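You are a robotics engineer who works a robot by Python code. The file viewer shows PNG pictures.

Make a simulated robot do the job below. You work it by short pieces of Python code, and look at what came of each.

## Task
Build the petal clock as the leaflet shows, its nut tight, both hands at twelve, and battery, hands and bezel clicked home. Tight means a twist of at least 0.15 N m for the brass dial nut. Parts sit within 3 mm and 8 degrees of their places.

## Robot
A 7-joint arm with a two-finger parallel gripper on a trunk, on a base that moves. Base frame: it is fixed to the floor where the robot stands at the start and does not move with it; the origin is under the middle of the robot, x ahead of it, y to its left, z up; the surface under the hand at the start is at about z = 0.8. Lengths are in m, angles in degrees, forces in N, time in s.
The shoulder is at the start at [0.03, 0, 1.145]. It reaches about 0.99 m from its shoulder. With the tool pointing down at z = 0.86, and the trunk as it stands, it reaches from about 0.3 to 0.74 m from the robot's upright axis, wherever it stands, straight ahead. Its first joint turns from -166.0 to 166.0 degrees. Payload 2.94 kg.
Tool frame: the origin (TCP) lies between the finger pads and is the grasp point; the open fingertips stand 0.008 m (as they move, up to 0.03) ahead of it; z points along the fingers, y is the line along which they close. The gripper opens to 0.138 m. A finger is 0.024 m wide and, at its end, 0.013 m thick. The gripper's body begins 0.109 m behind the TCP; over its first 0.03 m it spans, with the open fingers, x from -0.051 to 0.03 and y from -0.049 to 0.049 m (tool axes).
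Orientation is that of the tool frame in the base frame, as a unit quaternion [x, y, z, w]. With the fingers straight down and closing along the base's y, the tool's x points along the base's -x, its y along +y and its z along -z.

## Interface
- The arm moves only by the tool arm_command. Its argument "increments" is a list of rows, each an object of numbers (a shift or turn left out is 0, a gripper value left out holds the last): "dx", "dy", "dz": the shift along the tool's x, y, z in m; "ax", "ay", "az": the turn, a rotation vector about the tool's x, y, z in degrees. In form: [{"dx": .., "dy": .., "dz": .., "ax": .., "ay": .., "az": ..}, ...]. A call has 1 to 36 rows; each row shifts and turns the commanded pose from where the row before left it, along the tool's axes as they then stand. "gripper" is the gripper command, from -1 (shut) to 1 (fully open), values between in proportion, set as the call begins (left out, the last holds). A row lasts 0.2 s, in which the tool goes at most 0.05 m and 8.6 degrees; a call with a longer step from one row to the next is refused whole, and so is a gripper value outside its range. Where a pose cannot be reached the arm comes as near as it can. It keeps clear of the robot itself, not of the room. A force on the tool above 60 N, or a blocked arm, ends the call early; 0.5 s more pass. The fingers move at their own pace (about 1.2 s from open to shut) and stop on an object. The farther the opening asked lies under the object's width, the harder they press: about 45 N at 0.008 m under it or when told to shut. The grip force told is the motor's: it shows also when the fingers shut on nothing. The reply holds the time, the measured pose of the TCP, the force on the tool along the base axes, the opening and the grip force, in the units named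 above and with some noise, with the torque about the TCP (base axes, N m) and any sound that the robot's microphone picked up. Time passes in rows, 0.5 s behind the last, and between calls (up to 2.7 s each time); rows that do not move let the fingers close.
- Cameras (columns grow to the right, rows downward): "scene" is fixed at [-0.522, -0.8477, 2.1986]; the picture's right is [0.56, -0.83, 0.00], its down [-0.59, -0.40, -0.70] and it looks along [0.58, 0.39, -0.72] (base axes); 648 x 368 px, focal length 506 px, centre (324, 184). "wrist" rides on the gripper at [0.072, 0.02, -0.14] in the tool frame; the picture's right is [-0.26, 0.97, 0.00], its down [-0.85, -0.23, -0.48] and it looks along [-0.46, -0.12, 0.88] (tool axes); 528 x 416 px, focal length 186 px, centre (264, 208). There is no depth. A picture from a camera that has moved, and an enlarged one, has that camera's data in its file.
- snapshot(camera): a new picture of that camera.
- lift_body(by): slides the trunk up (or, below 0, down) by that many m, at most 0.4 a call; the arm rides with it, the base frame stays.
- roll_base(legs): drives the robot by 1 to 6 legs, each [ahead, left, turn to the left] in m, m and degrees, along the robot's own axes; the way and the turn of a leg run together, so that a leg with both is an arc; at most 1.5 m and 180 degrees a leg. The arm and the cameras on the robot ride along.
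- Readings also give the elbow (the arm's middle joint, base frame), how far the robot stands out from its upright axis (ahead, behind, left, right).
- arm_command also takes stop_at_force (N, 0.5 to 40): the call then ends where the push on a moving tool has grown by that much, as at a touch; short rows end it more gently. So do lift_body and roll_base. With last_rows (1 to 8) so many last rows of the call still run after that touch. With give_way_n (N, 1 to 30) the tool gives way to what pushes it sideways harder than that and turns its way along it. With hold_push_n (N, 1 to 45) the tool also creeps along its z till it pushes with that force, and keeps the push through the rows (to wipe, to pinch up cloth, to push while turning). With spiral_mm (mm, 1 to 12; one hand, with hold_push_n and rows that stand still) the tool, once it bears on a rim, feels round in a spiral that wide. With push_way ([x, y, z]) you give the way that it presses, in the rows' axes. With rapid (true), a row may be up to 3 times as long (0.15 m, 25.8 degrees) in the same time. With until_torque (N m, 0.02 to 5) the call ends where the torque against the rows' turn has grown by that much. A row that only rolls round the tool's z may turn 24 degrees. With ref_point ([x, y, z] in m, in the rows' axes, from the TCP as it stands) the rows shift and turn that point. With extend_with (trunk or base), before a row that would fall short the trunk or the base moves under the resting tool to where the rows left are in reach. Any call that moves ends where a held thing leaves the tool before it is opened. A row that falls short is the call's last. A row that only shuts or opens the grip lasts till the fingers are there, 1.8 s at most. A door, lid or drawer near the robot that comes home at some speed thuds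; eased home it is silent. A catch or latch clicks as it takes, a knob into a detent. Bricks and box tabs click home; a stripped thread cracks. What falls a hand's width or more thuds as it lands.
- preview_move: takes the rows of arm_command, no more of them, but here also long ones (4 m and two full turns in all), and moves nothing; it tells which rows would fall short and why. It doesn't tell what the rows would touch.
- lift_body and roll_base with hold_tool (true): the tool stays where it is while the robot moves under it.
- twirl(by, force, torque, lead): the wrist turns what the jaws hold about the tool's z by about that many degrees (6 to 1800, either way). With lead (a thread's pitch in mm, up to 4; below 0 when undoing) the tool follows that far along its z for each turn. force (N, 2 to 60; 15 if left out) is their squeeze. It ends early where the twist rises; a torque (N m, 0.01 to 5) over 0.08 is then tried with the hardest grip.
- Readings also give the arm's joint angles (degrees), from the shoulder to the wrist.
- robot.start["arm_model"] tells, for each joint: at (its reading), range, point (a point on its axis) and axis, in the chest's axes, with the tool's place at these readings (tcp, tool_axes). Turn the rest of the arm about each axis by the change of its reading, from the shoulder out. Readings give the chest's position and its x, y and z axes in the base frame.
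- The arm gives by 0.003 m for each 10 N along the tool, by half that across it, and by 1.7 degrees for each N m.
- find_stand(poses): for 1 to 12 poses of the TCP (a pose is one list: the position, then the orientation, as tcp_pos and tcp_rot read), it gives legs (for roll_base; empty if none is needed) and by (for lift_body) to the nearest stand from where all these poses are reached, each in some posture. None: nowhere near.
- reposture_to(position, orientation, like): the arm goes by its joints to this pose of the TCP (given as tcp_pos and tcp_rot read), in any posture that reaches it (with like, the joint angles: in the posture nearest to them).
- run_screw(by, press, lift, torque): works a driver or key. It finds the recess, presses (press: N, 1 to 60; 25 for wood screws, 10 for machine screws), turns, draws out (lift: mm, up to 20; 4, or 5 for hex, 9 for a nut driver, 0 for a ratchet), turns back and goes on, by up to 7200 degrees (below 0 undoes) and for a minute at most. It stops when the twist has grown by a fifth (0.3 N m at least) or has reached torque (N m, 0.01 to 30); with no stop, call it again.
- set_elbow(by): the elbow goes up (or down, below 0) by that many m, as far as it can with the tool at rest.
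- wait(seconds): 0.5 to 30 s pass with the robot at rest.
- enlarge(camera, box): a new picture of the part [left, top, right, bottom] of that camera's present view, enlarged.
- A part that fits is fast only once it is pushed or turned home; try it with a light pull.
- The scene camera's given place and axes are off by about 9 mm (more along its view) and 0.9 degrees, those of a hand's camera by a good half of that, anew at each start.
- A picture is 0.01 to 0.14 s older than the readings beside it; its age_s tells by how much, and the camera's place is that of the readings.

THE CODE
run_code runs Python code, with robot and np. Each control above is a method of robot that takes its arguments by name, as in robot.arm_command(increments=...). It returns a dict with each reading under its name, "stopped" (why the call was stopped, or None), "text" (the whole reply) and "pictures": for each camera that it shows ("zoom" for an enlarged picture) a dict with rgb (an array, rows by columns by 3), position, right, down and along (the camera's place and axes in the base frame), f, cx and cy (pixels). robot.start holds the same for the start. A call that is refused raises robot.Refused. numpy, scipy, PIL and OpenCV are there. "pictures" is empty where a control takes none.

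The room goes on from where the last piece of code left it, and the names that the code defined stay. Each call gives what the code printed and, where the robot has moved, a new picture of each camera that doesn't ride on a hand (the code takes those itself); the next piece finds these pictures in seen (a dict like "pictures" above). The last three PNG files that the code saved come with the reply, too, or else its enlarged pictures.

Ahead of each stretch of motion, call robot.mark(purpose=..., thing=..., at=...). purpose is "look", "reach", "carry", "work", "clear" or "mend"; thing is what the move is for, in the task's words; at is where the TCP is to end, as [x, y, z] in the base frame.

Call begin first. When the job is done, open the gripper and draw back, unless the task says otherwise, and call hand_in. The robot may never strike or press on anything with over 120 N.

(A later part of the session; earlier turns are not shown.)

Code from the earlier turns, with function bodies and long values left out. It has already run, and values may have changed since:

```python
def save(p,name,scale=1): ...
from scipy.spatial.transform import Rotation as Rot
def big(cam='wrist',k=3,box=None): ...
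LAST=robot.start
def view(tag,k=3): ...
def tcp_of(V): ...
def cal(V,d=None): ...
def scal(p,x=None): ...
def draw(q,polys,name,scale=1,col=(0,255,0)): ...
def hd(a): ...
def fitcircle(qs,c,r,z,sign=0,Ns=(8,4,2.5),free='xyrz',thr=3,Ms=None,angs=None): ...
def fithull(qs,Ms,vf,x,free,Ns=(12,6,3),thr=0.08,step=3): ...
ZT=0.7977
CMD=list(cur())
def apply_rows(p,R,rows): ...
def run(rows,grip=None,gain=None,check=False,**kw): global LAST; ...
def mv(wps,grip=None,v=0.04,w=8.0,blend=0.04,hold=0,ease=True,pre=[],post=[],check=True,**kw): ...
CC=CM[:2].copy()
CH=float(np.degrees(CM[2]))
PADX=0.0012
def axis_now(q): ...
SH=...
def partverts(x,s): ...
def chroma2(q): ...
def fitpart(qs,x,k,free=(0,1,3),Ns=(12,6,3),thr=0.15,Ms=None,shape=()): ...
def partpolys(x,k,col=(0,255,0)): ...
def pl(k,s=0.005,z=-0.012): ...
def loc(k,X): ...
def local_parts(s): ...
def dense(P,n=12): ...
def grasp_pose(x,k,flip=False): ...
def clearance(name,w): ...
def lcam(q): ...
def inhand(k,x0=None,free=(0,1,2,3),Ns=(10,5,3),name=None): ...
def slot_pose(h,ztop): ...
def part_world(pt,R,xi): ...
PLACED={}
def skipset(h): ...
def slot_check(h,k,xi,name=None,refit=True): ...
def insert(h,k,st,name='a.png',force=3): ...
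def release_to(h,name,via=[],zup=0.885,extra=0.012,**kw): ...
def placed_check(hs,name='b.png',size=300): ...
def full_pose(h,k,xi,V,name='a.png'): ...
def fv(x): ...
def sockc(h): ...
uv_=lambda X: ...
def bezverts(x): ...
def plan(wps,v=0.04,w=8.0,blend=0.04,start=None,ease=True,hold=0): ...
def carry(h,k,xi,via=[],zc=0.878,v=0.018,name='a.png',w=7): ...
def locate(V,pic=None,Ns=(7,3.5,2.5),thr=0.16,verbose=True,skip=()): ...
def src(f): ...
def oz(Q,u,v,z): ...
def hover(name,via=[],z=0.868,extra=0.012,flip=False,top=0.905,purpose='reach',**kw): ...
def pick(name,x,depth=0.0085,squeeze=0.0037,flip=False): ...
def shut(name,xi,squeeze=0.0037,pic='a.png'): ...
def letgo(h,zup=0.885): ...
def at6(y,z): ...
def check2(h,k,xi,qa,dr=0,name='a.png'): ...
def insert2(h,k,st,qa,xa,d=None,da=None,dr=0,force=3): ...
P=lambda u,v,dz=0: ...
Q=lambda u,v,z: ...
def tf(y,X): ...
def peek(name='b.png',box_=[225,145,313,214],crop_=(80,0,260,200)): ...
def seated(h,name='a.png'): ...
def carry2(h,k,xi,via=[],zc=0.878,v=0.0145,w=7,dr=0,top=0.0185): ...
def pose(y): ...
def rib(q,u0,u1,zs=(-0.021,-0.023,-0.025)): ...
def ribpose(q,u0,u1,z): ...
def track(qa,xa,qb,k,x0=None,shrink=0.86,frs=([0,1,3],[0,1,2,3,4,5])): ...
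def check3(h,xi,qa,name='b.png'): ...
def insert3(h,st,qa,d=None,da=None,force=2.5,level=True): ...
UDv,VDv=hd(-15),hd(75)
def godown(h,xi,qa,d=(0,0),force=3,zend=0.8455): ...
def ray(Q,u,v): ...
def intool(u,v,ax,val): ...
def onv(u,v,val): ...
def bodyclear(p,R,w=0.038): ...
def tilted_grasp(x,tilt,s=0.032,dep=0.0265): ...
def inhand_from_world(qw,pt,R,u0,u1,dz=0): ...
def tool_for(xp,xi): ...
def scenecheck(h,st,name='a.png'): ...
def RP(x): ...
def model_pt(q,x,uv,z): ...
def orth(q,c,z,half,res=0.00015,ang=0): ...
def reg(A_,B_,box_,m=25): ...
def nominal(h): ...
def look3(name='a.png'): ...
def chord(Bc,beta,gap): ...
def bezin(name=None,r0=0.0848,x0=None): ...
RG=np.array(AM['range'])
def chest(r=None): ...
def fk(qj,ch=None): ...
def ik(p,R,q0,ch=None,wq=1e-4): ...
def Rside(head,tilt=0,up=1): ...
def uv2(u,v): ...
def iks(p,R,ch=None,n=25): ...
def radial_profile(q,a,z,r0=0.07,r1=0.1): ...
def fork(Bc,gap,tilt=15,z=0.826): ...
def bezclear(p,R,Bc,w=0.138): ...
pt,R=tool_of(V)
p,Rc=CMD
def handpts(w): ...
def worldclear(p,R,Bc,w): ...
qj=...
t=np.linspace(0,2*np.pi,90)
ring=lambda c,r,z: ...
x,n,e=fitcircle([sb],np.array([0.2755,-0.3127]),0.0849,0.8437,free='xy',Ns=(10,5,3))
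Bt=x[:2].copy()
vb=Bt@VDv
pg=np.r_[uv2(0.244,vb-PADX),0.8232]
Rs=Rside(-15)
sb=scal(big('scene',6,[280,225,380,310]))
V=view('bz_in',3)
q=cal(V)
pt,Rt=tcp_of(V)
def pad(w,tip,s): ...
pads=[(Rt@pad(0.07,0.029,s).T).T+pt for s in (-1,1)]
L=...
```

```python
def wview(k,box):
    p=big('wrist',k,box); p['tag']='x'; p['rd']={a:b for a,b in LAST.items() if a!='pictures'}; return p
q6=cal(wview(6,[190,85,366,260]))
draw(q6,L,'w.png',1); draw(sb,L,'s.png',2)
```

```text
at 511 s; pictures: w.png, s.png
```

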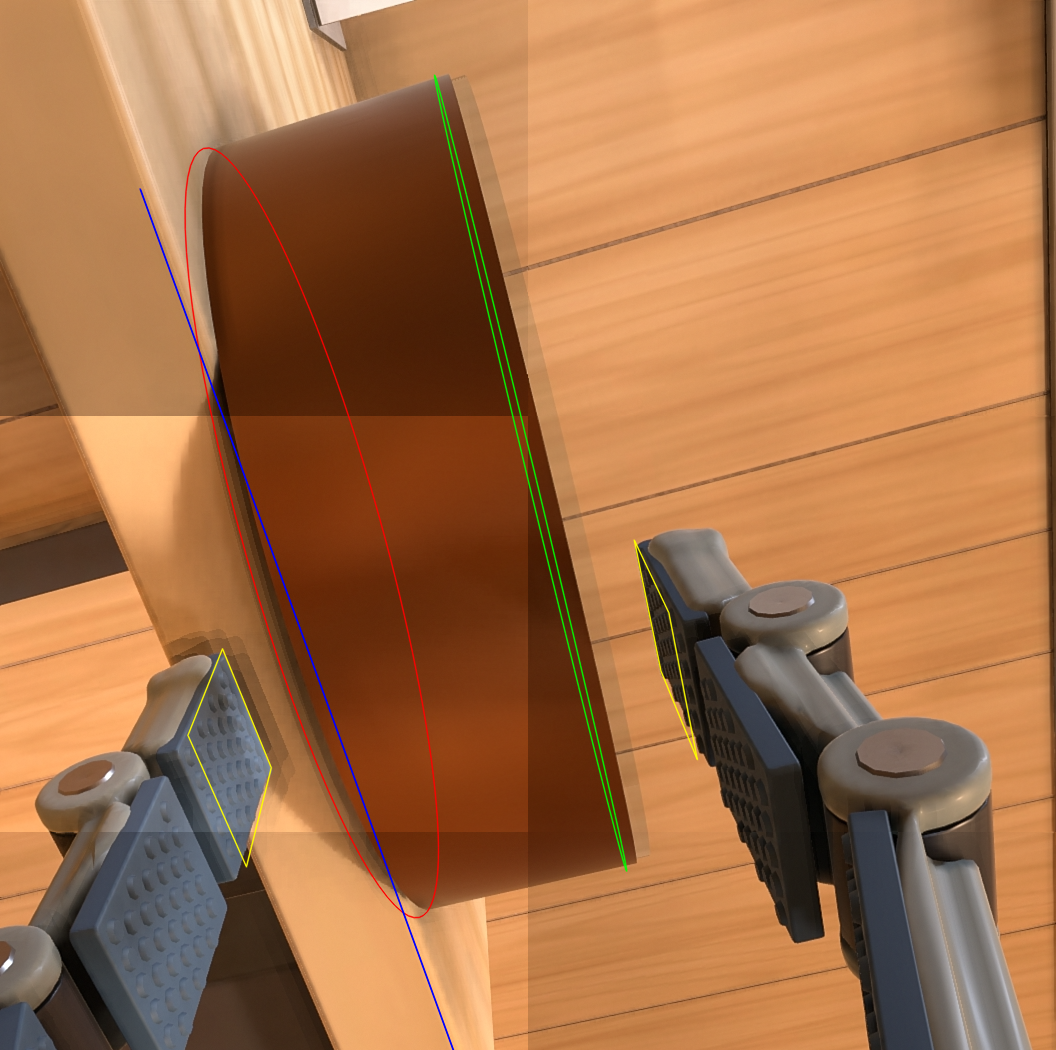

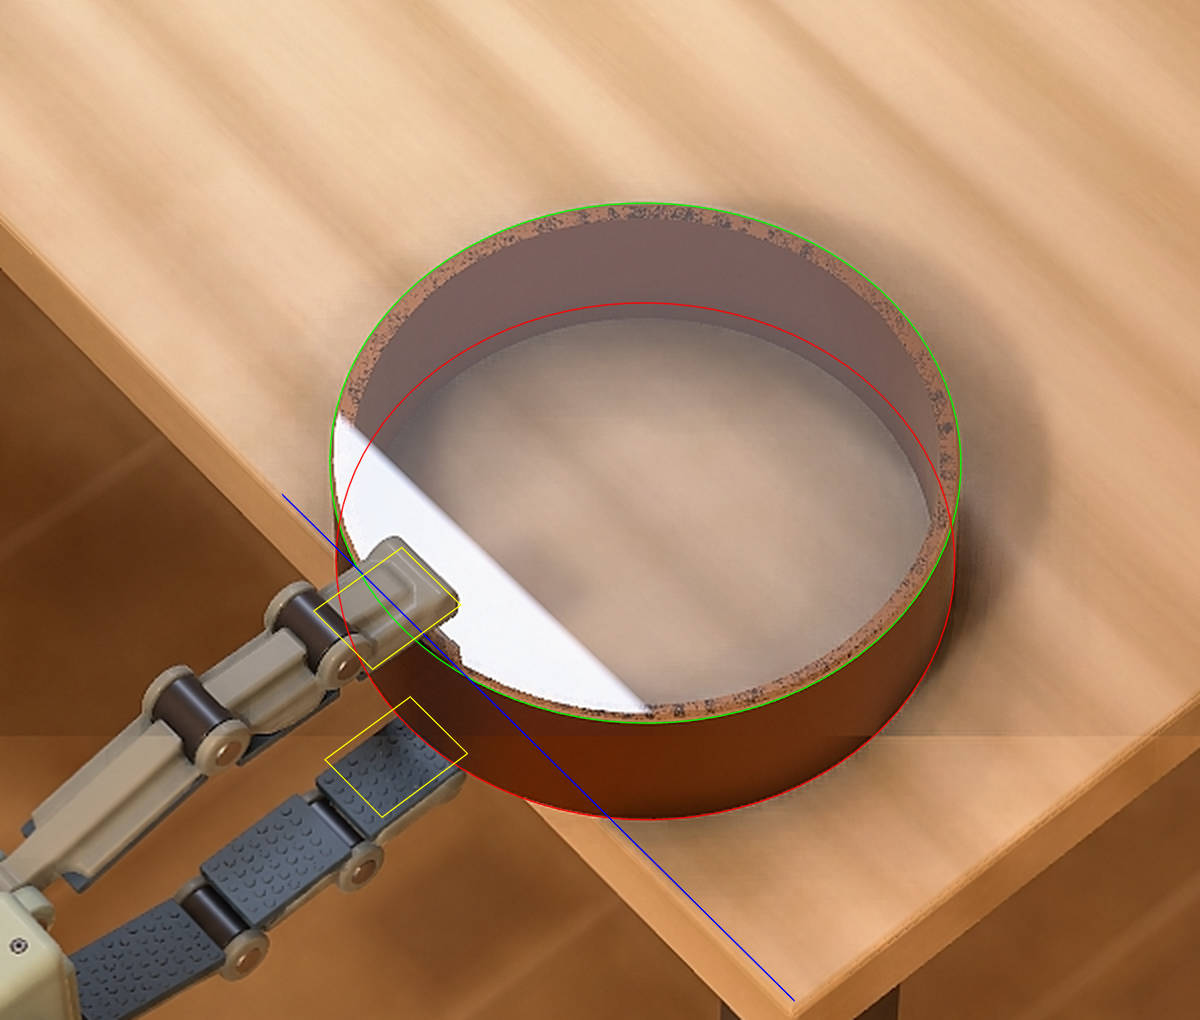

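```python
pg2=CMD[0]+np.array([0,0,0.0030]); print(CMD[0],pg2)
robot.mark(purpose='reach',thing='bezel',at=[float(a) for a in pg2])
r=mv([(pg2,Rs)],v=0.006,w=4,ease=False)
r=run([{}]*4,grip=0.039)
sb=scal(big('scene',6,[280,225,380,310])); 
q6=cal(wview(6,[190,85,366,260]))
draw(q6,L[:3],'w.png',1); draw(sb,L[:3],'s.png',2)
```

```text
[ 0.1756 -0.2868  0.8227] [ 0.1756 -0.2868  0.8257]
t 511.6 p [0.1755, -0.2873, 0.8243] ypr [-105.      0.16   89.92] err [-0.1 -0.5 -1.4] F [0.2, 0.0, 0.5] T [0.02, 0.01, -0.02] open 0.07 gf 0.1 |  | 
t 513.2 p [0.1755, -0.2873, 0.824] ypr [-105.      0.06   90.05] err [-0.  -0.4 -1.3] F [-0.5, -0.3, -0.4] T [-0.01, -0.03, -0.01] open 0.0486 gf 42.2 |  | mean force: [-0.18, 0.19, -0.05]
at 513 s; pictures: scene, w.png, s.png
```

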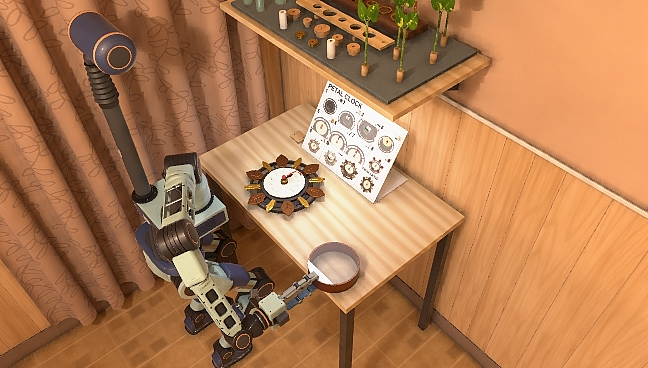

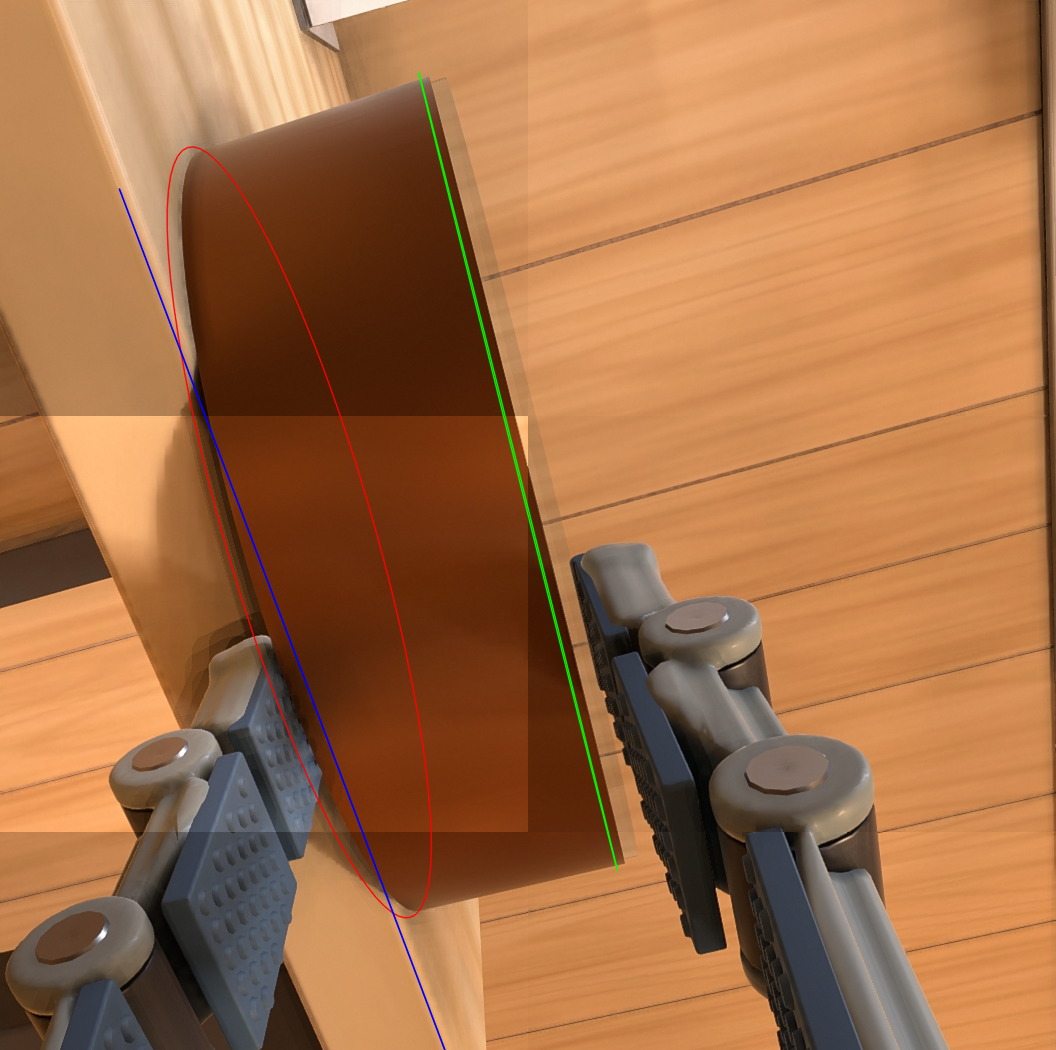

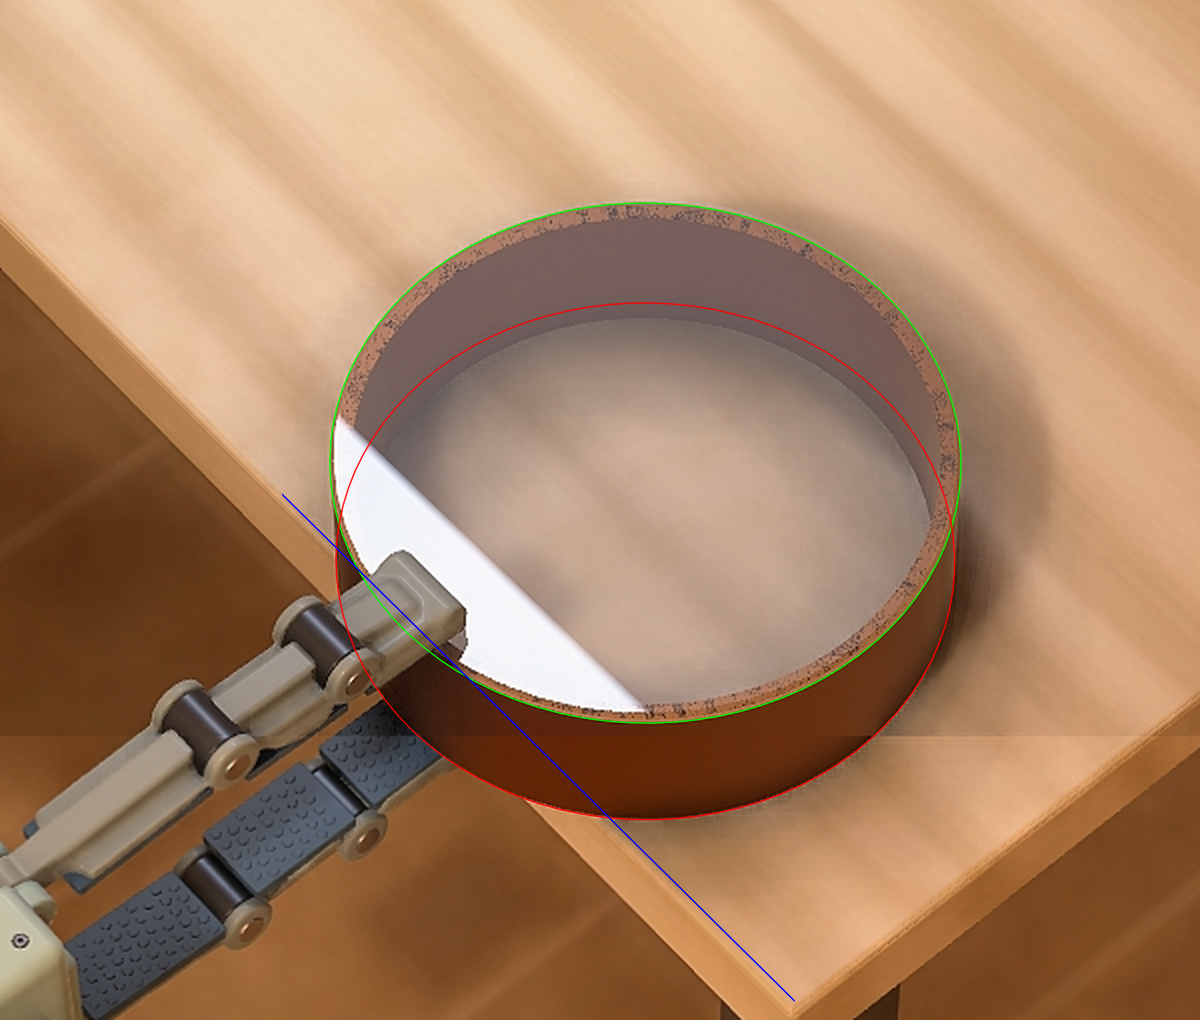

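```python
G0=(np.array(LAST['tcp_pos']),Rot.from_quat(LAST['tcp_rot'])); W0=q6
p1=CMD[0]+np.array([0,0,0.035])
robot.mark(purpose='carry',thing='bezel',at=[float(a) for a in p1])
r=mv([(p1,Rs)],v=0.008,w=4,ease='soft',hold=2)
sb=scal(big('scene',6,[280,215,380,300])); 
q6=cal(wview(6,[190,85,366,260]))
dz=np.array(LAST['tcp_pos'])-G0[0]
L1=[ring(Bt+dz[:2],0.0849,0.8437+dz[2]),(ring(Bt+dz[:2],0.0849,ZT+dz[2]),(255,0,0))]
draw(q6,L1,'w.png',1); draw(sb,L1,'s.png',2)
```

```text
t 515.3 p [0.1754, -0.2865, 0.8605] ypr [-105.     -0.06   89.95] err [-0.1  0.4  0.2] F [-0.8, 0.1, -2.4] T [0.08, 0.28, 0.01] open 0.0486 gf 42.6 |  | mean force: [0.17, 0.13, -3.22]
at 515 s; pictures: scene, w.png, s.png
```

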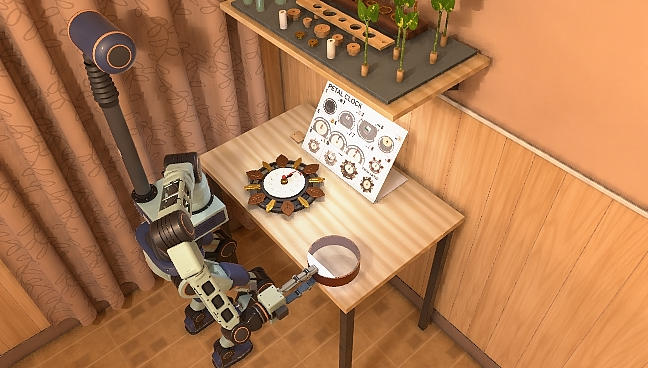

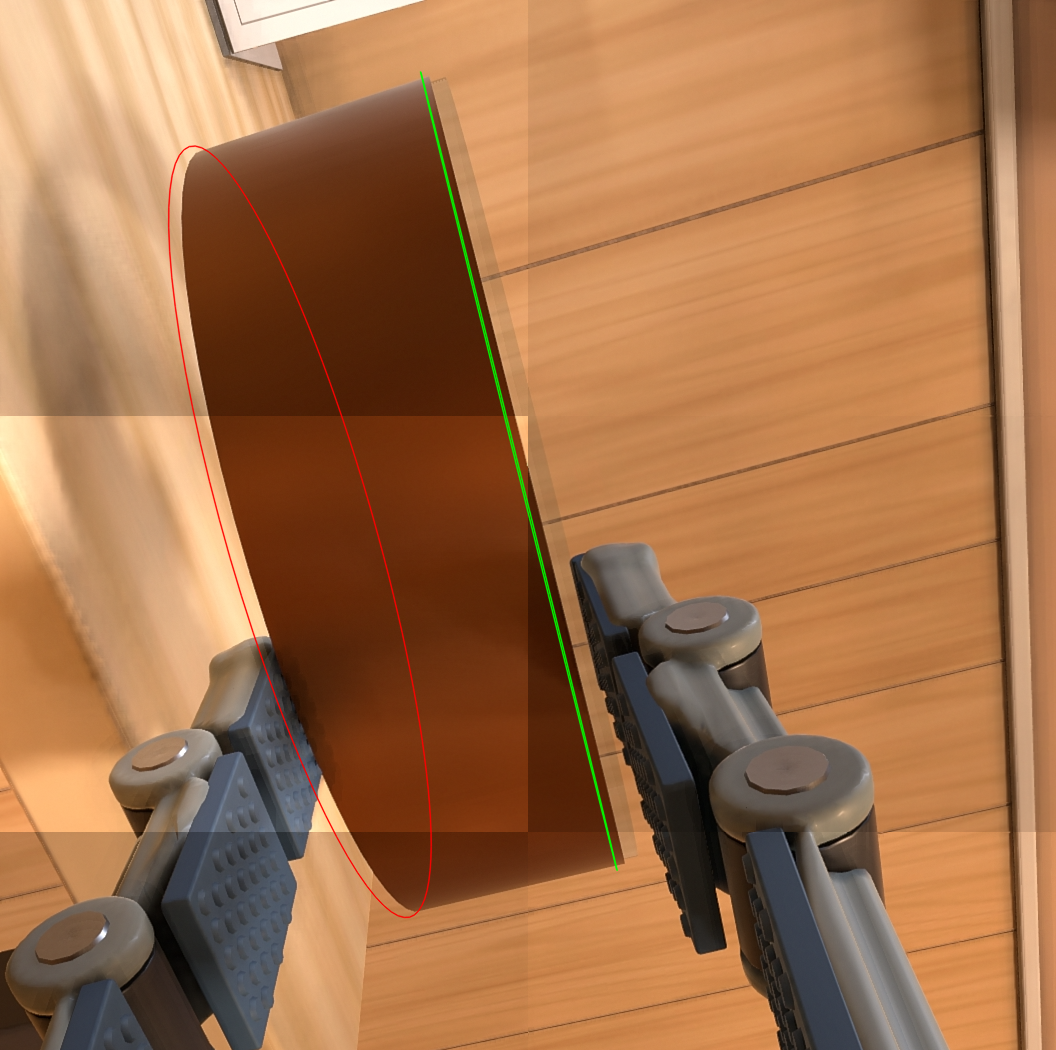

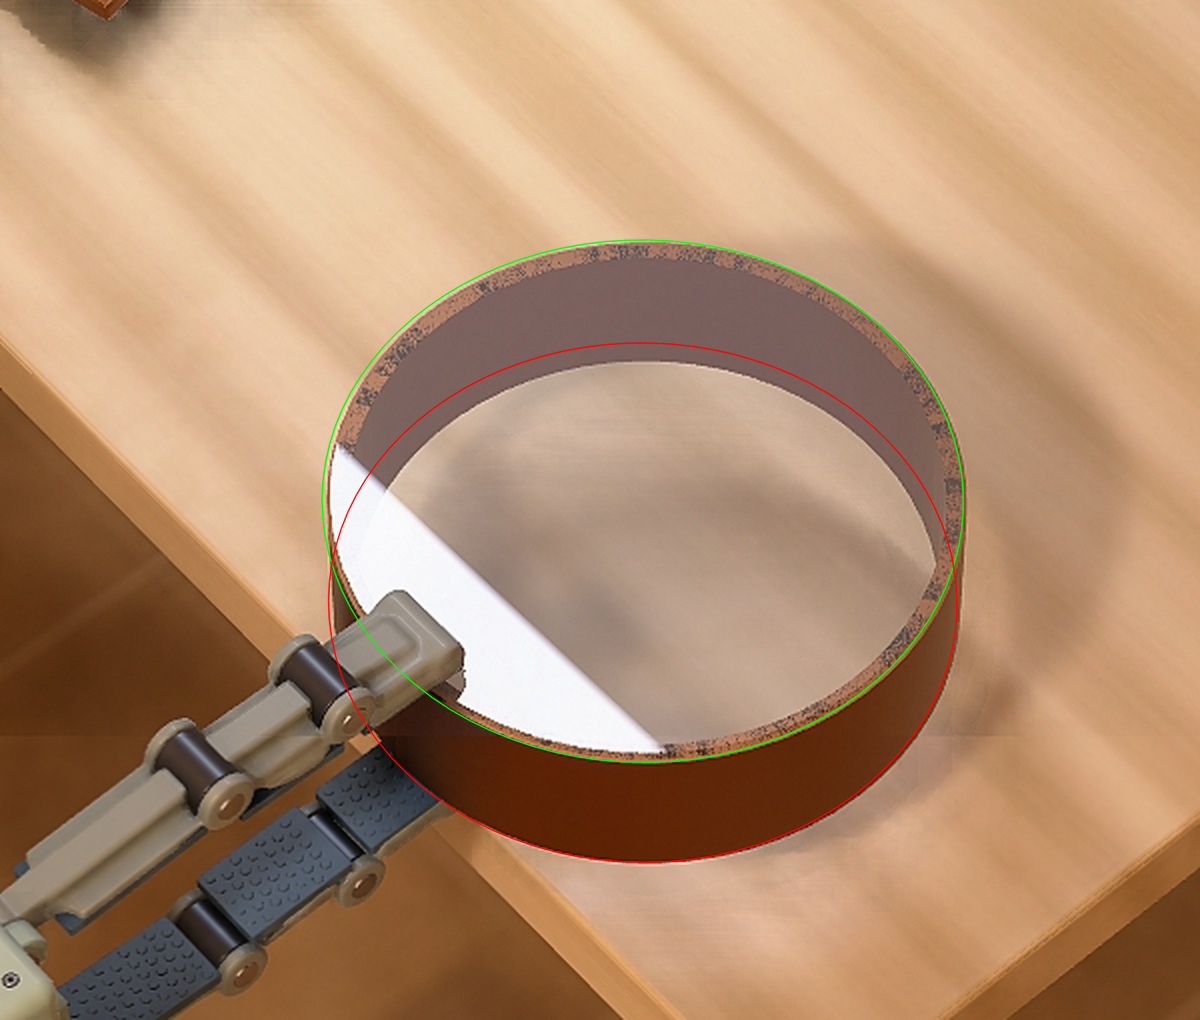

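```python
W1=q6
save(W1,'w.png',0.5)
```

```text
at 515 s; pictures: w.png
```

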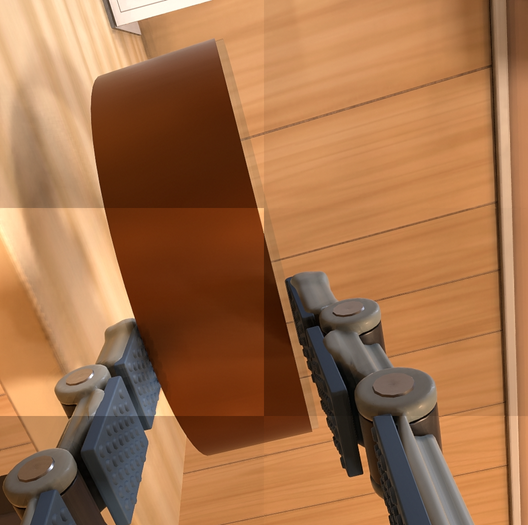

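```python
t64=np.linspace(0,2*np.pi,96,endpoint=False)
def bz_local(r,h): return np.stack([r*np.cos(t64),r*np.sin(t64),h+0*t64],1)
BV=np.vstack([bz_local(0.0849,0),bz_local(0.0849,0.046)])
def bzverts(x,V_=None):  # x: centre of the bottom (3), rotvec about x,y (rad)
    return Rot.from_rotvec([x[3],x[4],0]).apply(BV if V_ is None else V_)+x[:3]
def dark(q):
    a=np.asarray(q['rgb']).astype(float); return -(a[...,1])/100
x0=np.r_[Bt+dz[:2],ZT+dz[2]+0.002,0,0]
xw,n,e=fithull([W1],[dark(W1)],bzverts,x0,[0,1,2,3,4],Ns=(16,8,4),thr=0.15); print(xw,n,e)
pt,Rt=tcp_of(W1)
BH=(Rt.T@(xw[:3]-pt),Rot.from_matrix(Rt).inv()*Rot.from_rotvec([xw[3],xw[4],0])); print('in hand',BH[0],BH[1].apply([0,0,1]))
draw(W1,[bzverts(xw)[:96],bzverts(xw)[96:]],'w.png',1)
# path
def tool_for(c,head,tilt):
    R=Rside(head,tilt); return np.array(c)-R.apply(BH[0]),R
DC=np.array([0.4888,0.0539]); HB=61
pA,RA=tool_for(np.r_[DC-0.03*hd(HB),0.876],HB,0)
pM,RM=tool_for(np.r_[xw[:2]+0.25*(DC-xw[:2]),0.876],-15+0.27*76,0)
rows=plan([(pM,RM),(pA,RA)],v=0.0135,w=3,blend=0.05,start=tuple(CMD),ease='soft'); print(len(rows),pA,pM)
print(robot.preview_move(increments=rows)['text'])
qj=np.array(LAST['joint_angles'] if 'joint_angles' in LAST else LAST['joints'],float)
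p,R=CMD
for i,rw in enumerate(rows):
    p,R=apply_rows(p,R,[rw]); qj,e=ik(p,R,qj)
    if i%4==0 or i==len(rows)-1: print(i,p.round(3),(p+R.apply(BH[0])).round(3),qj.round(0),round(e,4))
```

```text
[ 0.2773 -0.3134  0.8357 -0.003   0.0032] [640] 0.27
in hand [ 0.0004 -0.0247  0.1054] [0.0026 1.     0.0015]
30 [ 0.4235 -0.0647  0.9007] [ 0.2253 -0.2321  0.9007]
every row is in reach
Traceback (most recent call last):
  File "code230", line 21, in <module>
    qj=np.array(LAST['joint_angles'] if 'joint_angles' in LAST else LAST['joints'],float)
                                                                    ~~~~^^^^^^^^^^
KeyError: 'joints'
at 515 s; pictures: scene, w.png
```

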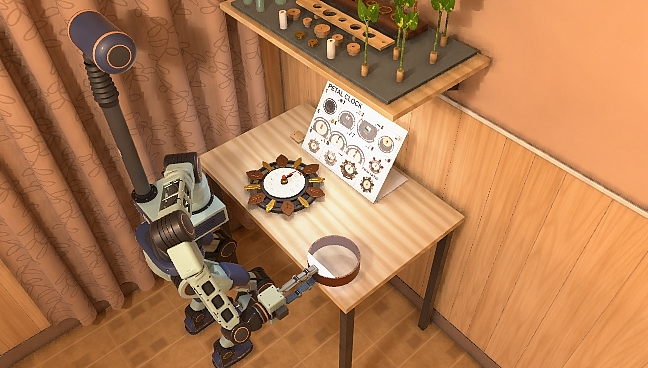

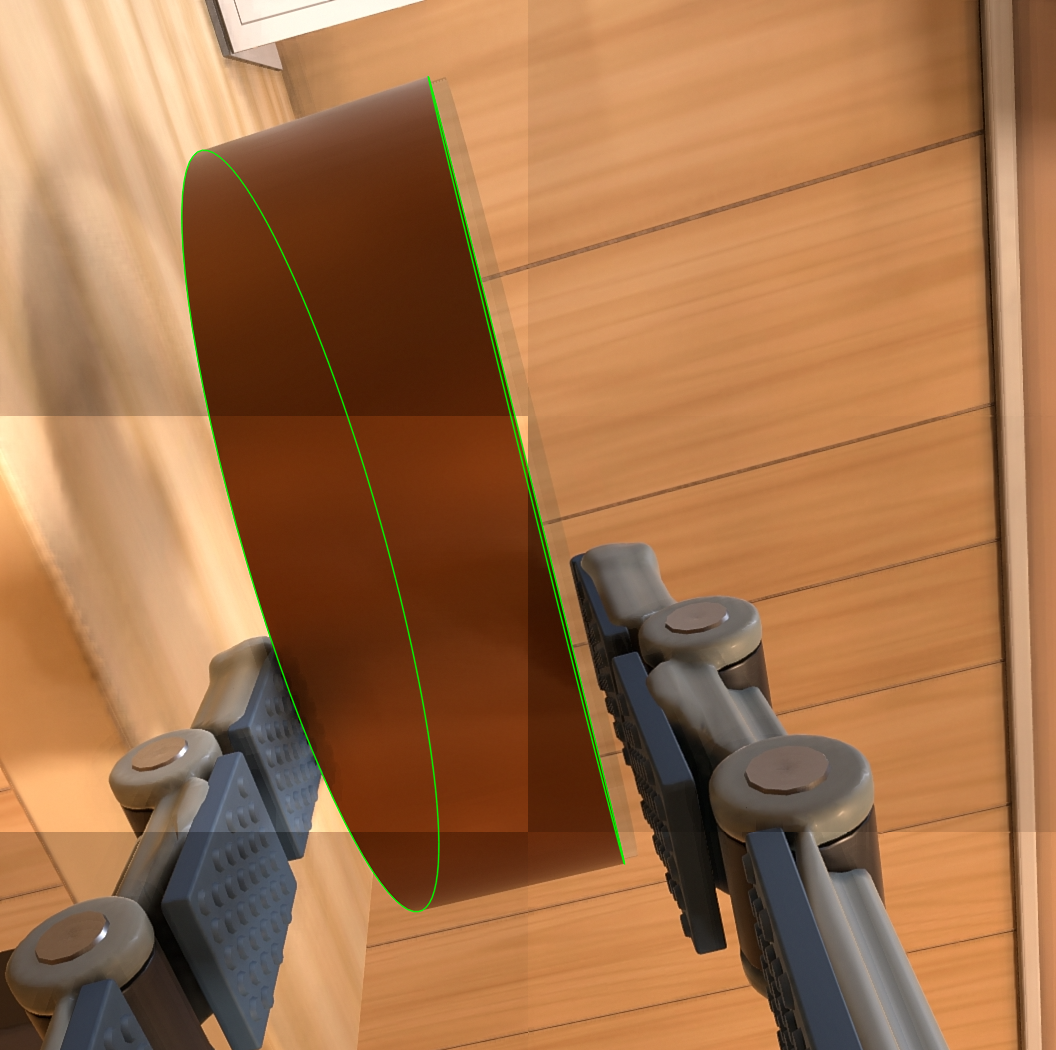

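```python
print([k for k in LAST.keys()])
jk=[k for k in LAST if 'joint' in k][0]
qj=np.array(LAST[jk],float); print(qj, RG.T)
p,R=CMD
for i,rw in enumerate(rows):
    p,R=apply_rows(p,R,[rw]); qj,e=ik(p,R,qj)
    if i%4==0 or i==len(rows)-1: print(i,p.round(3),(p+R.apply(BH[0])).round(3),qj.round(0),round(e,4), np.round(fk(qj)[2],3).tolist()[3::2])
pB,RB=tool_for(np.r_[DC,0.8177+0.0849*np.sin(np.radians(11.2))],HB,11.2); qj,e=ik(pB,RB,qj); print(pB,qj.round(0),e)
save(W1,'w.png',0.3)
```

```text
['stopped', 'text', 't', 'tcp_pos', 'tcp_rot', 'ft_force', 'mean force', 'torque', 'opening', 'gripper_force', 'joint angles', 'elbow', "joints allow a turn about the tool's z of", 'trunk travel left (down, up)', 'robot x, y, heading', 'stands out', 'chest position', 'chest axes', 'pictures']
[123.8  68.6  21.   89.6  59.6  83.4 -60.8] [[-164.  -84. -147.    2. -164. -115. -172.]
 [ 164.  118.  147.  147.  164.  115.  172.]]
0 [ 0.178 -0.285  0.862] [ 0.28  -0.31   0.837] [124.  69.  21.  89.  59.  84. -60.] 0.0 [[-0.057, -0.021, 1.152], [-0.086, -0.218, 0.862]]
4 [ 0.196 -0.264  0.877] [ 0.301 -0.276  0.852] [121.  67.  21.  89.  55.  88. -58.] 0.0 [[-0.046, -0.028, 1.161], [-0.074, -0.234, 0.877]]
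8 [ 0.229 -0.231  0.896] [ 0.334 -0.221  0.871] [118.  65.  22.  89.  49.  92. -57.] 0.0 [[-0.026, -0.041, 1.174], [-0.042, -0.256, 0.896]]
12 [ 0.266 -0.197  0.901] [ 0.367 -0.166  0.876] [113.  65.  23.  89.  43.  95. -56.] 0.0 [[-0.001, -0.058, 1.176], [0.006, -0.277, 0.901]]
16 [ 0.307 -0.163  0.901] [ 0.399 -0.113  0.876] [107.  65.  24.  90.  38.  97. -56.] 0.0 [[0.028, -0.076, 1.175], [0.068, -0.292, 0.901]]
20 [ 0.348 -0.129  0.901] [ 0.428 -0.061  0.876] [101.  65.  26.  90.  34.  98. -56.] 0.0 [[0.063, -0.093, 1.173], [0.138, -0.303, 0.901]]
24 [ 0.388 -0.095  0.901] [ 0.454 -0.012  0.876] [ 93.  66.  28.  90.  31.  99. -54.] 0.0 [[0.104, -0.108, 1.168], [0.217, -0.306, 0.901]]
28 [ 0.421 -0.067  0.901] [0.473 0.025 0.876] [ 87.  67.  30.  89.  28. 100. -53.] 0.0 [[0.142, -0.118, 1.163], [0.286, -0.303, 0.901]]
29 [ 0.424 -0.065  0.901] [0.474 0.028 0.876] [ 87.  67.  30.  89.  28. 100. -53.] 0.0 [[0.145, -0.118, 1.162], [0.292, -0.303, 0.901]]
[ 0.4414 -0.0325  0.8789] [ 85.  60.  30.  98.  26.  87. -55.] 8.13510021896861e-06
at 515 s; pictures: w.png
```

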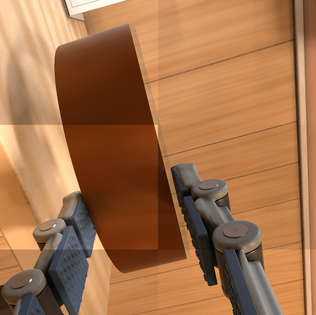

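```python
TILT=11.2
zB=0.8177+0.0849*np.sin(np.radians(TILT))
pB0,RB=tool_for(np.r_[DC,zB+0.022],HB,TILT)
rows=plan([(pM,RM),(pA,RA),(pB0,RB)],v=0.0135,w=3,blend=0.02,start=tuple(CMD),ease='soft'); print(len(rows))
robot.mark(purpose='carry',thing='bezel',at=[float(a) for a in pB0])
r=run(rows,check=True,gain=0)
sb=scal(big('scene',6,[232,130,340,225])); save(sb,'s.png',2)
V=view('bz_over',3); save(V,'w.png',1)
```

```text
34
t 522.5 p [0.4427, -0.034, 0.9021] ypr [-29.36  -0.12  78.96] err [ 1.3 -1.5  1.2] F [-0.1, 0.7, -2.4] T [-0.24, 0.16, 0.0] open 0.0486 gf 42.3 |  |
at 522 s; pictures: scene, s.png, w.png
```

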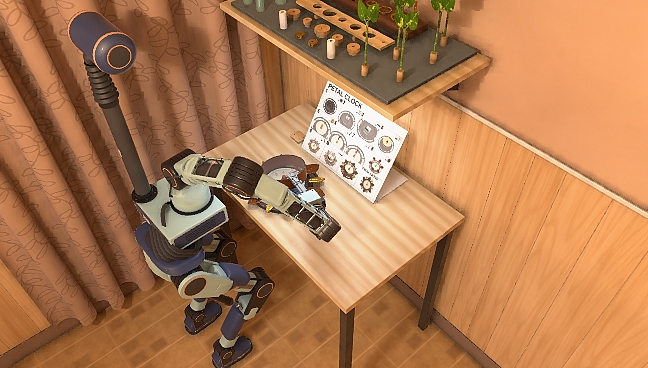

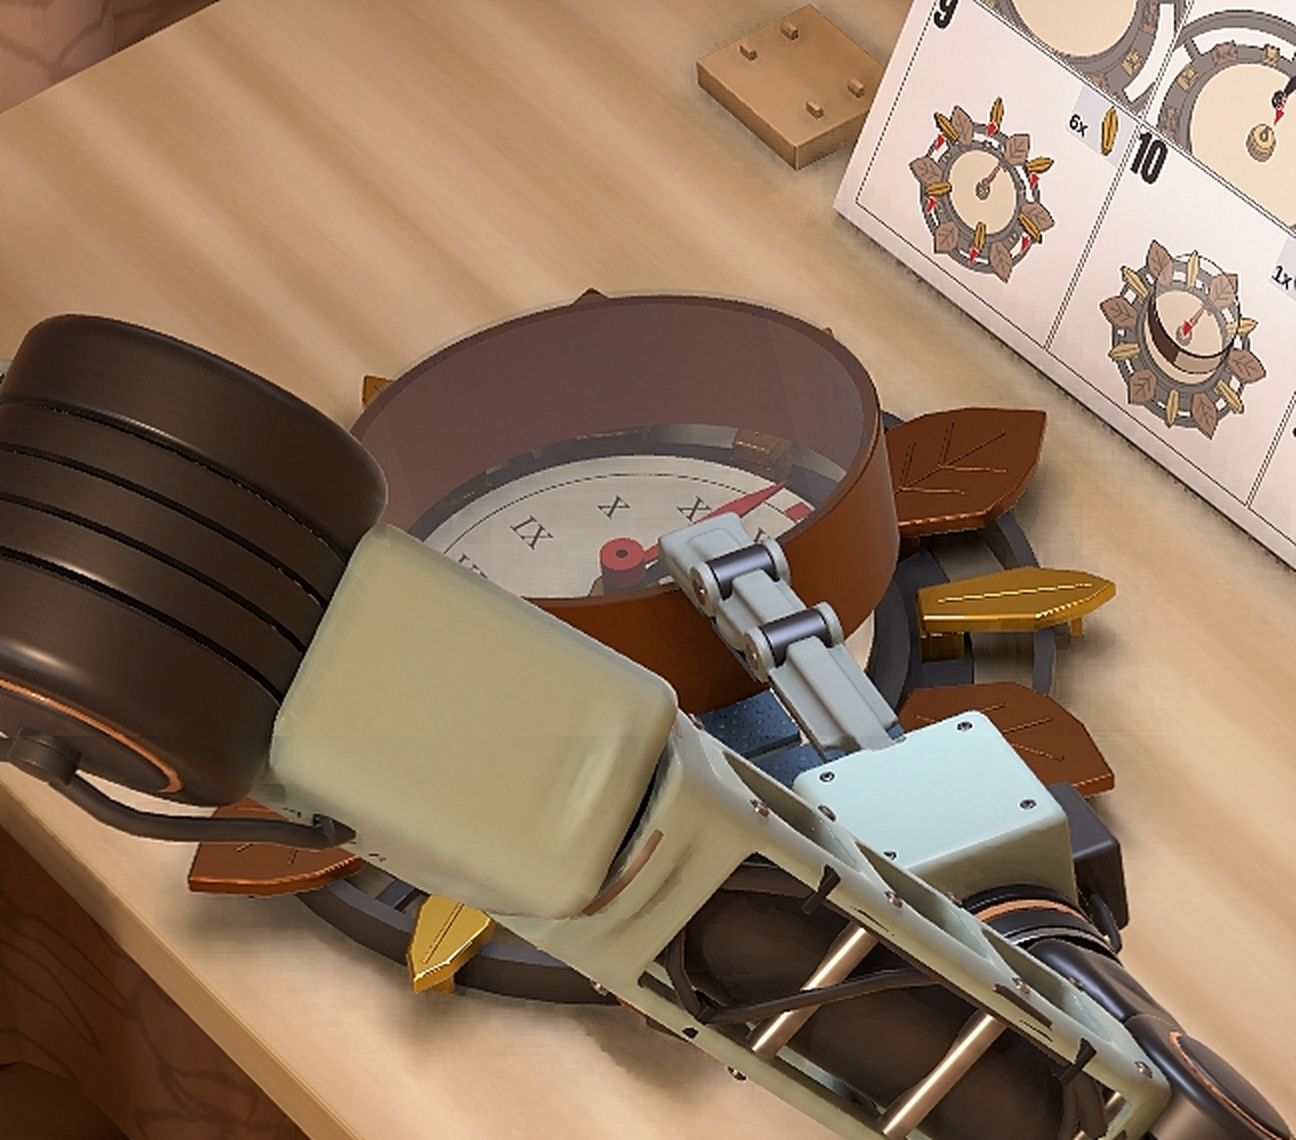

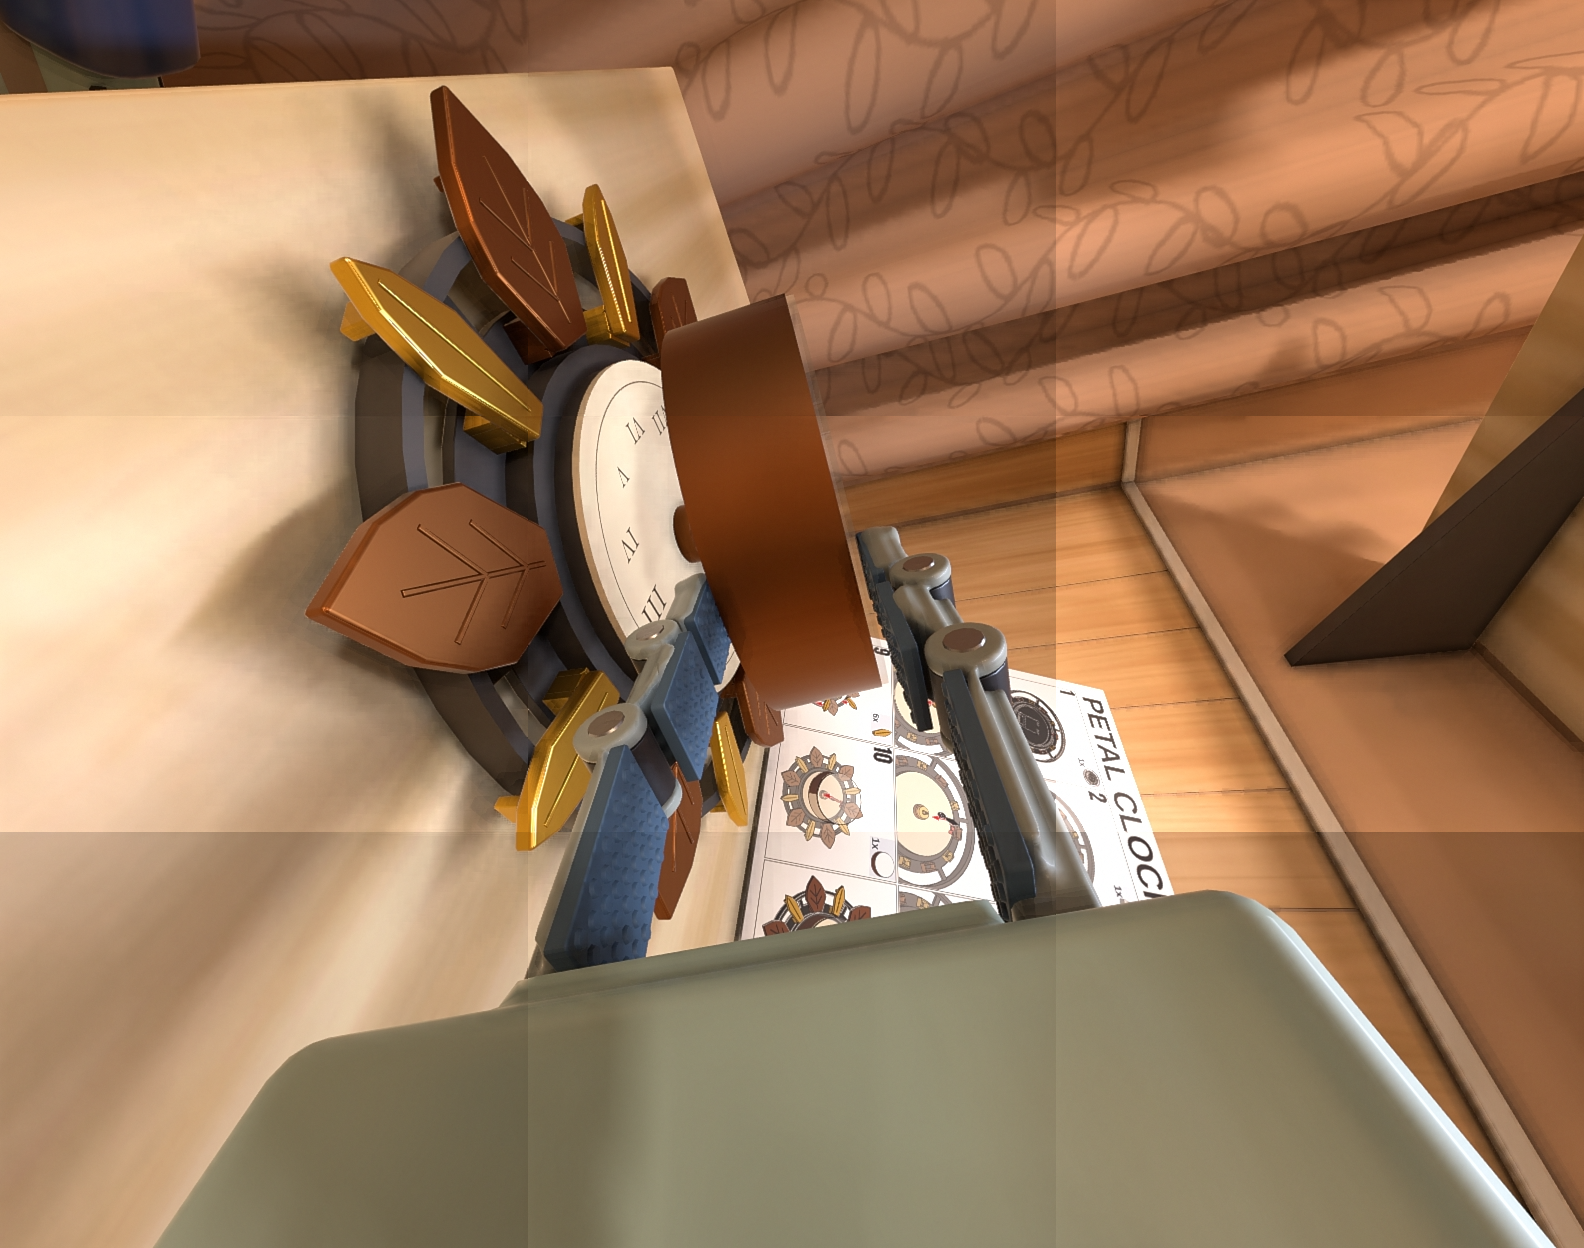

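```python
V4=wview(5,[90,10,320,310]); q=cal(V4); pt,Rt=tcp_of(V4)
def bzring(c,Rb,r,h): return Rb.apply(bz_local(r,h))+c
cb=pt+Rt@BH[0]; Rb=Rot.from_matrix(Rt)*BH[1]; print(cb, Rb.apply([0,0,1]))
def pet(h): return partverts(nominal(h),SH['L' if h%2==0 else 'G'])[:9]
clock=[pet(h) for h in PLACED]+[ring(DC,0.078,0.8284),ring(CC,0.088,0.8177)]
bz=[(bzring(cb,Rb,0.0849,0),(255,0,0)),(bzring(cb,Rb,0.0849,0.046),(255,0,0)),(bzring(cb,Rb,0.0795,0),(255,255,0)),(bzring(cb,Rb,0.0795,0.046),(255,255,0))]
draw(q,clock+bz[:2],'w.png',1)
sb=scal(big('scene',6,[250,145,330,205]));draw(sb,clock+bz,'s.png',3)
```

```text
[0.4908 0.0522 0.8577] [0.0905 0.1705 0.9812]
Traceback (most recent call last):
  File "code233", line 5, in <module>
    clock=[pet(h) for h in PLACED]+[ring(DC,0.078,0.8284),ring(CC,0.088,0.8177)]
           ~~~^^^
  File "code233", line 4, in pet
    def pet(h): return partverts(nominal(h),SH['L' if h%2==0 else 'G'])[:9]
                                 ~~~~~~~^^^
  File "code186", line 8, in nominal
    x0=slot_pose(h,0.8238); x0[:2]-=RB*hd(CH-30*h); return x0
                                    ~~^~~~~~~~~~~~
TypeError: Argument 'other' has incorrect type (expected scipy.spatial.transform._rotation.Rotation, got numpy.ndarray)
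at 522 s; pictures: 2413_zoom.png, 2414_zoom.png, 2415_zoom.png
```

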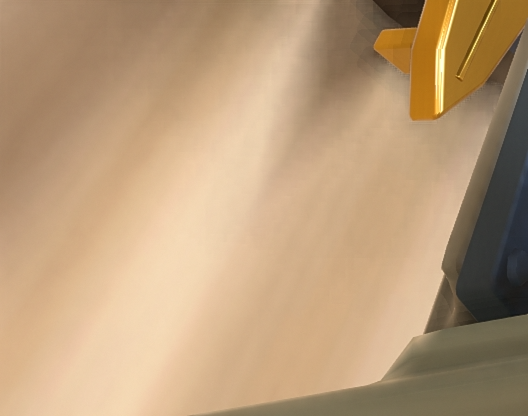

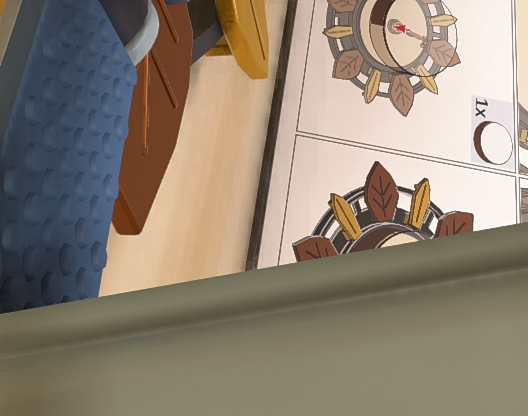

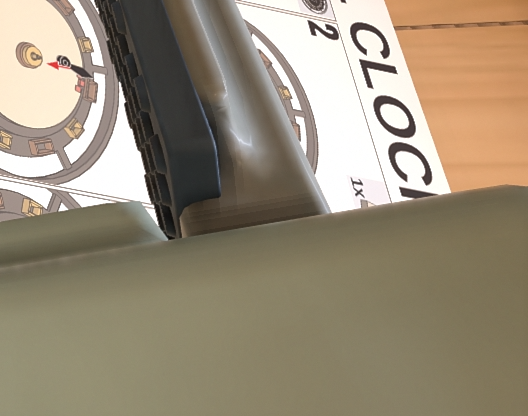

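```python
RBz=RB; RB=0.0
for h in (0,1): 
    P_=pet(h); print(np.linalg.norm(P_[:,:2]-CC,axis=1).round(4), ((P_[:,:2]-CC)@hd(CH-30*h)).round(4))
clock=[pet(h) for h in PLACED]+[ring(DC,0.078,0.8284),ring(CC,0.088,0.8177)]
bz=[(bzring(cb,Rb,0.0849,0),(255,0,0)),(bzring(cb,Rb,0.0849,0.046),(255,0,0)),(bzring(cb,Rb,0.0795,0),(255,255,0)),(bzring(cb,Rb,0.0795,0.046),(255,255,0))]
draw(q,clock+bz[:2],'w.png',1)
sb=scal(big('scene',6,[250,145,330,205]));draw(sb,clock+bz,'s.png',3)
```

```text
[0.093  0.1228 0.136  0.1486 0.165  0.1486 0.136  0.1228 0.093 ] [0.0924 0.12   0.1339 0.1477 0.165  0.1477 0.1339 0.12   0.0924]
[0.0926 0.1281 0.1377 0.1474 0.1562 0.1474 0.1377 0.1281 0.0926] [0.0924 0.1275 0.1374 0.1473 0.1562 0.1473 0.1374 0.1275 0.0924]
at 522 s; pictures: w.png, s.png
```

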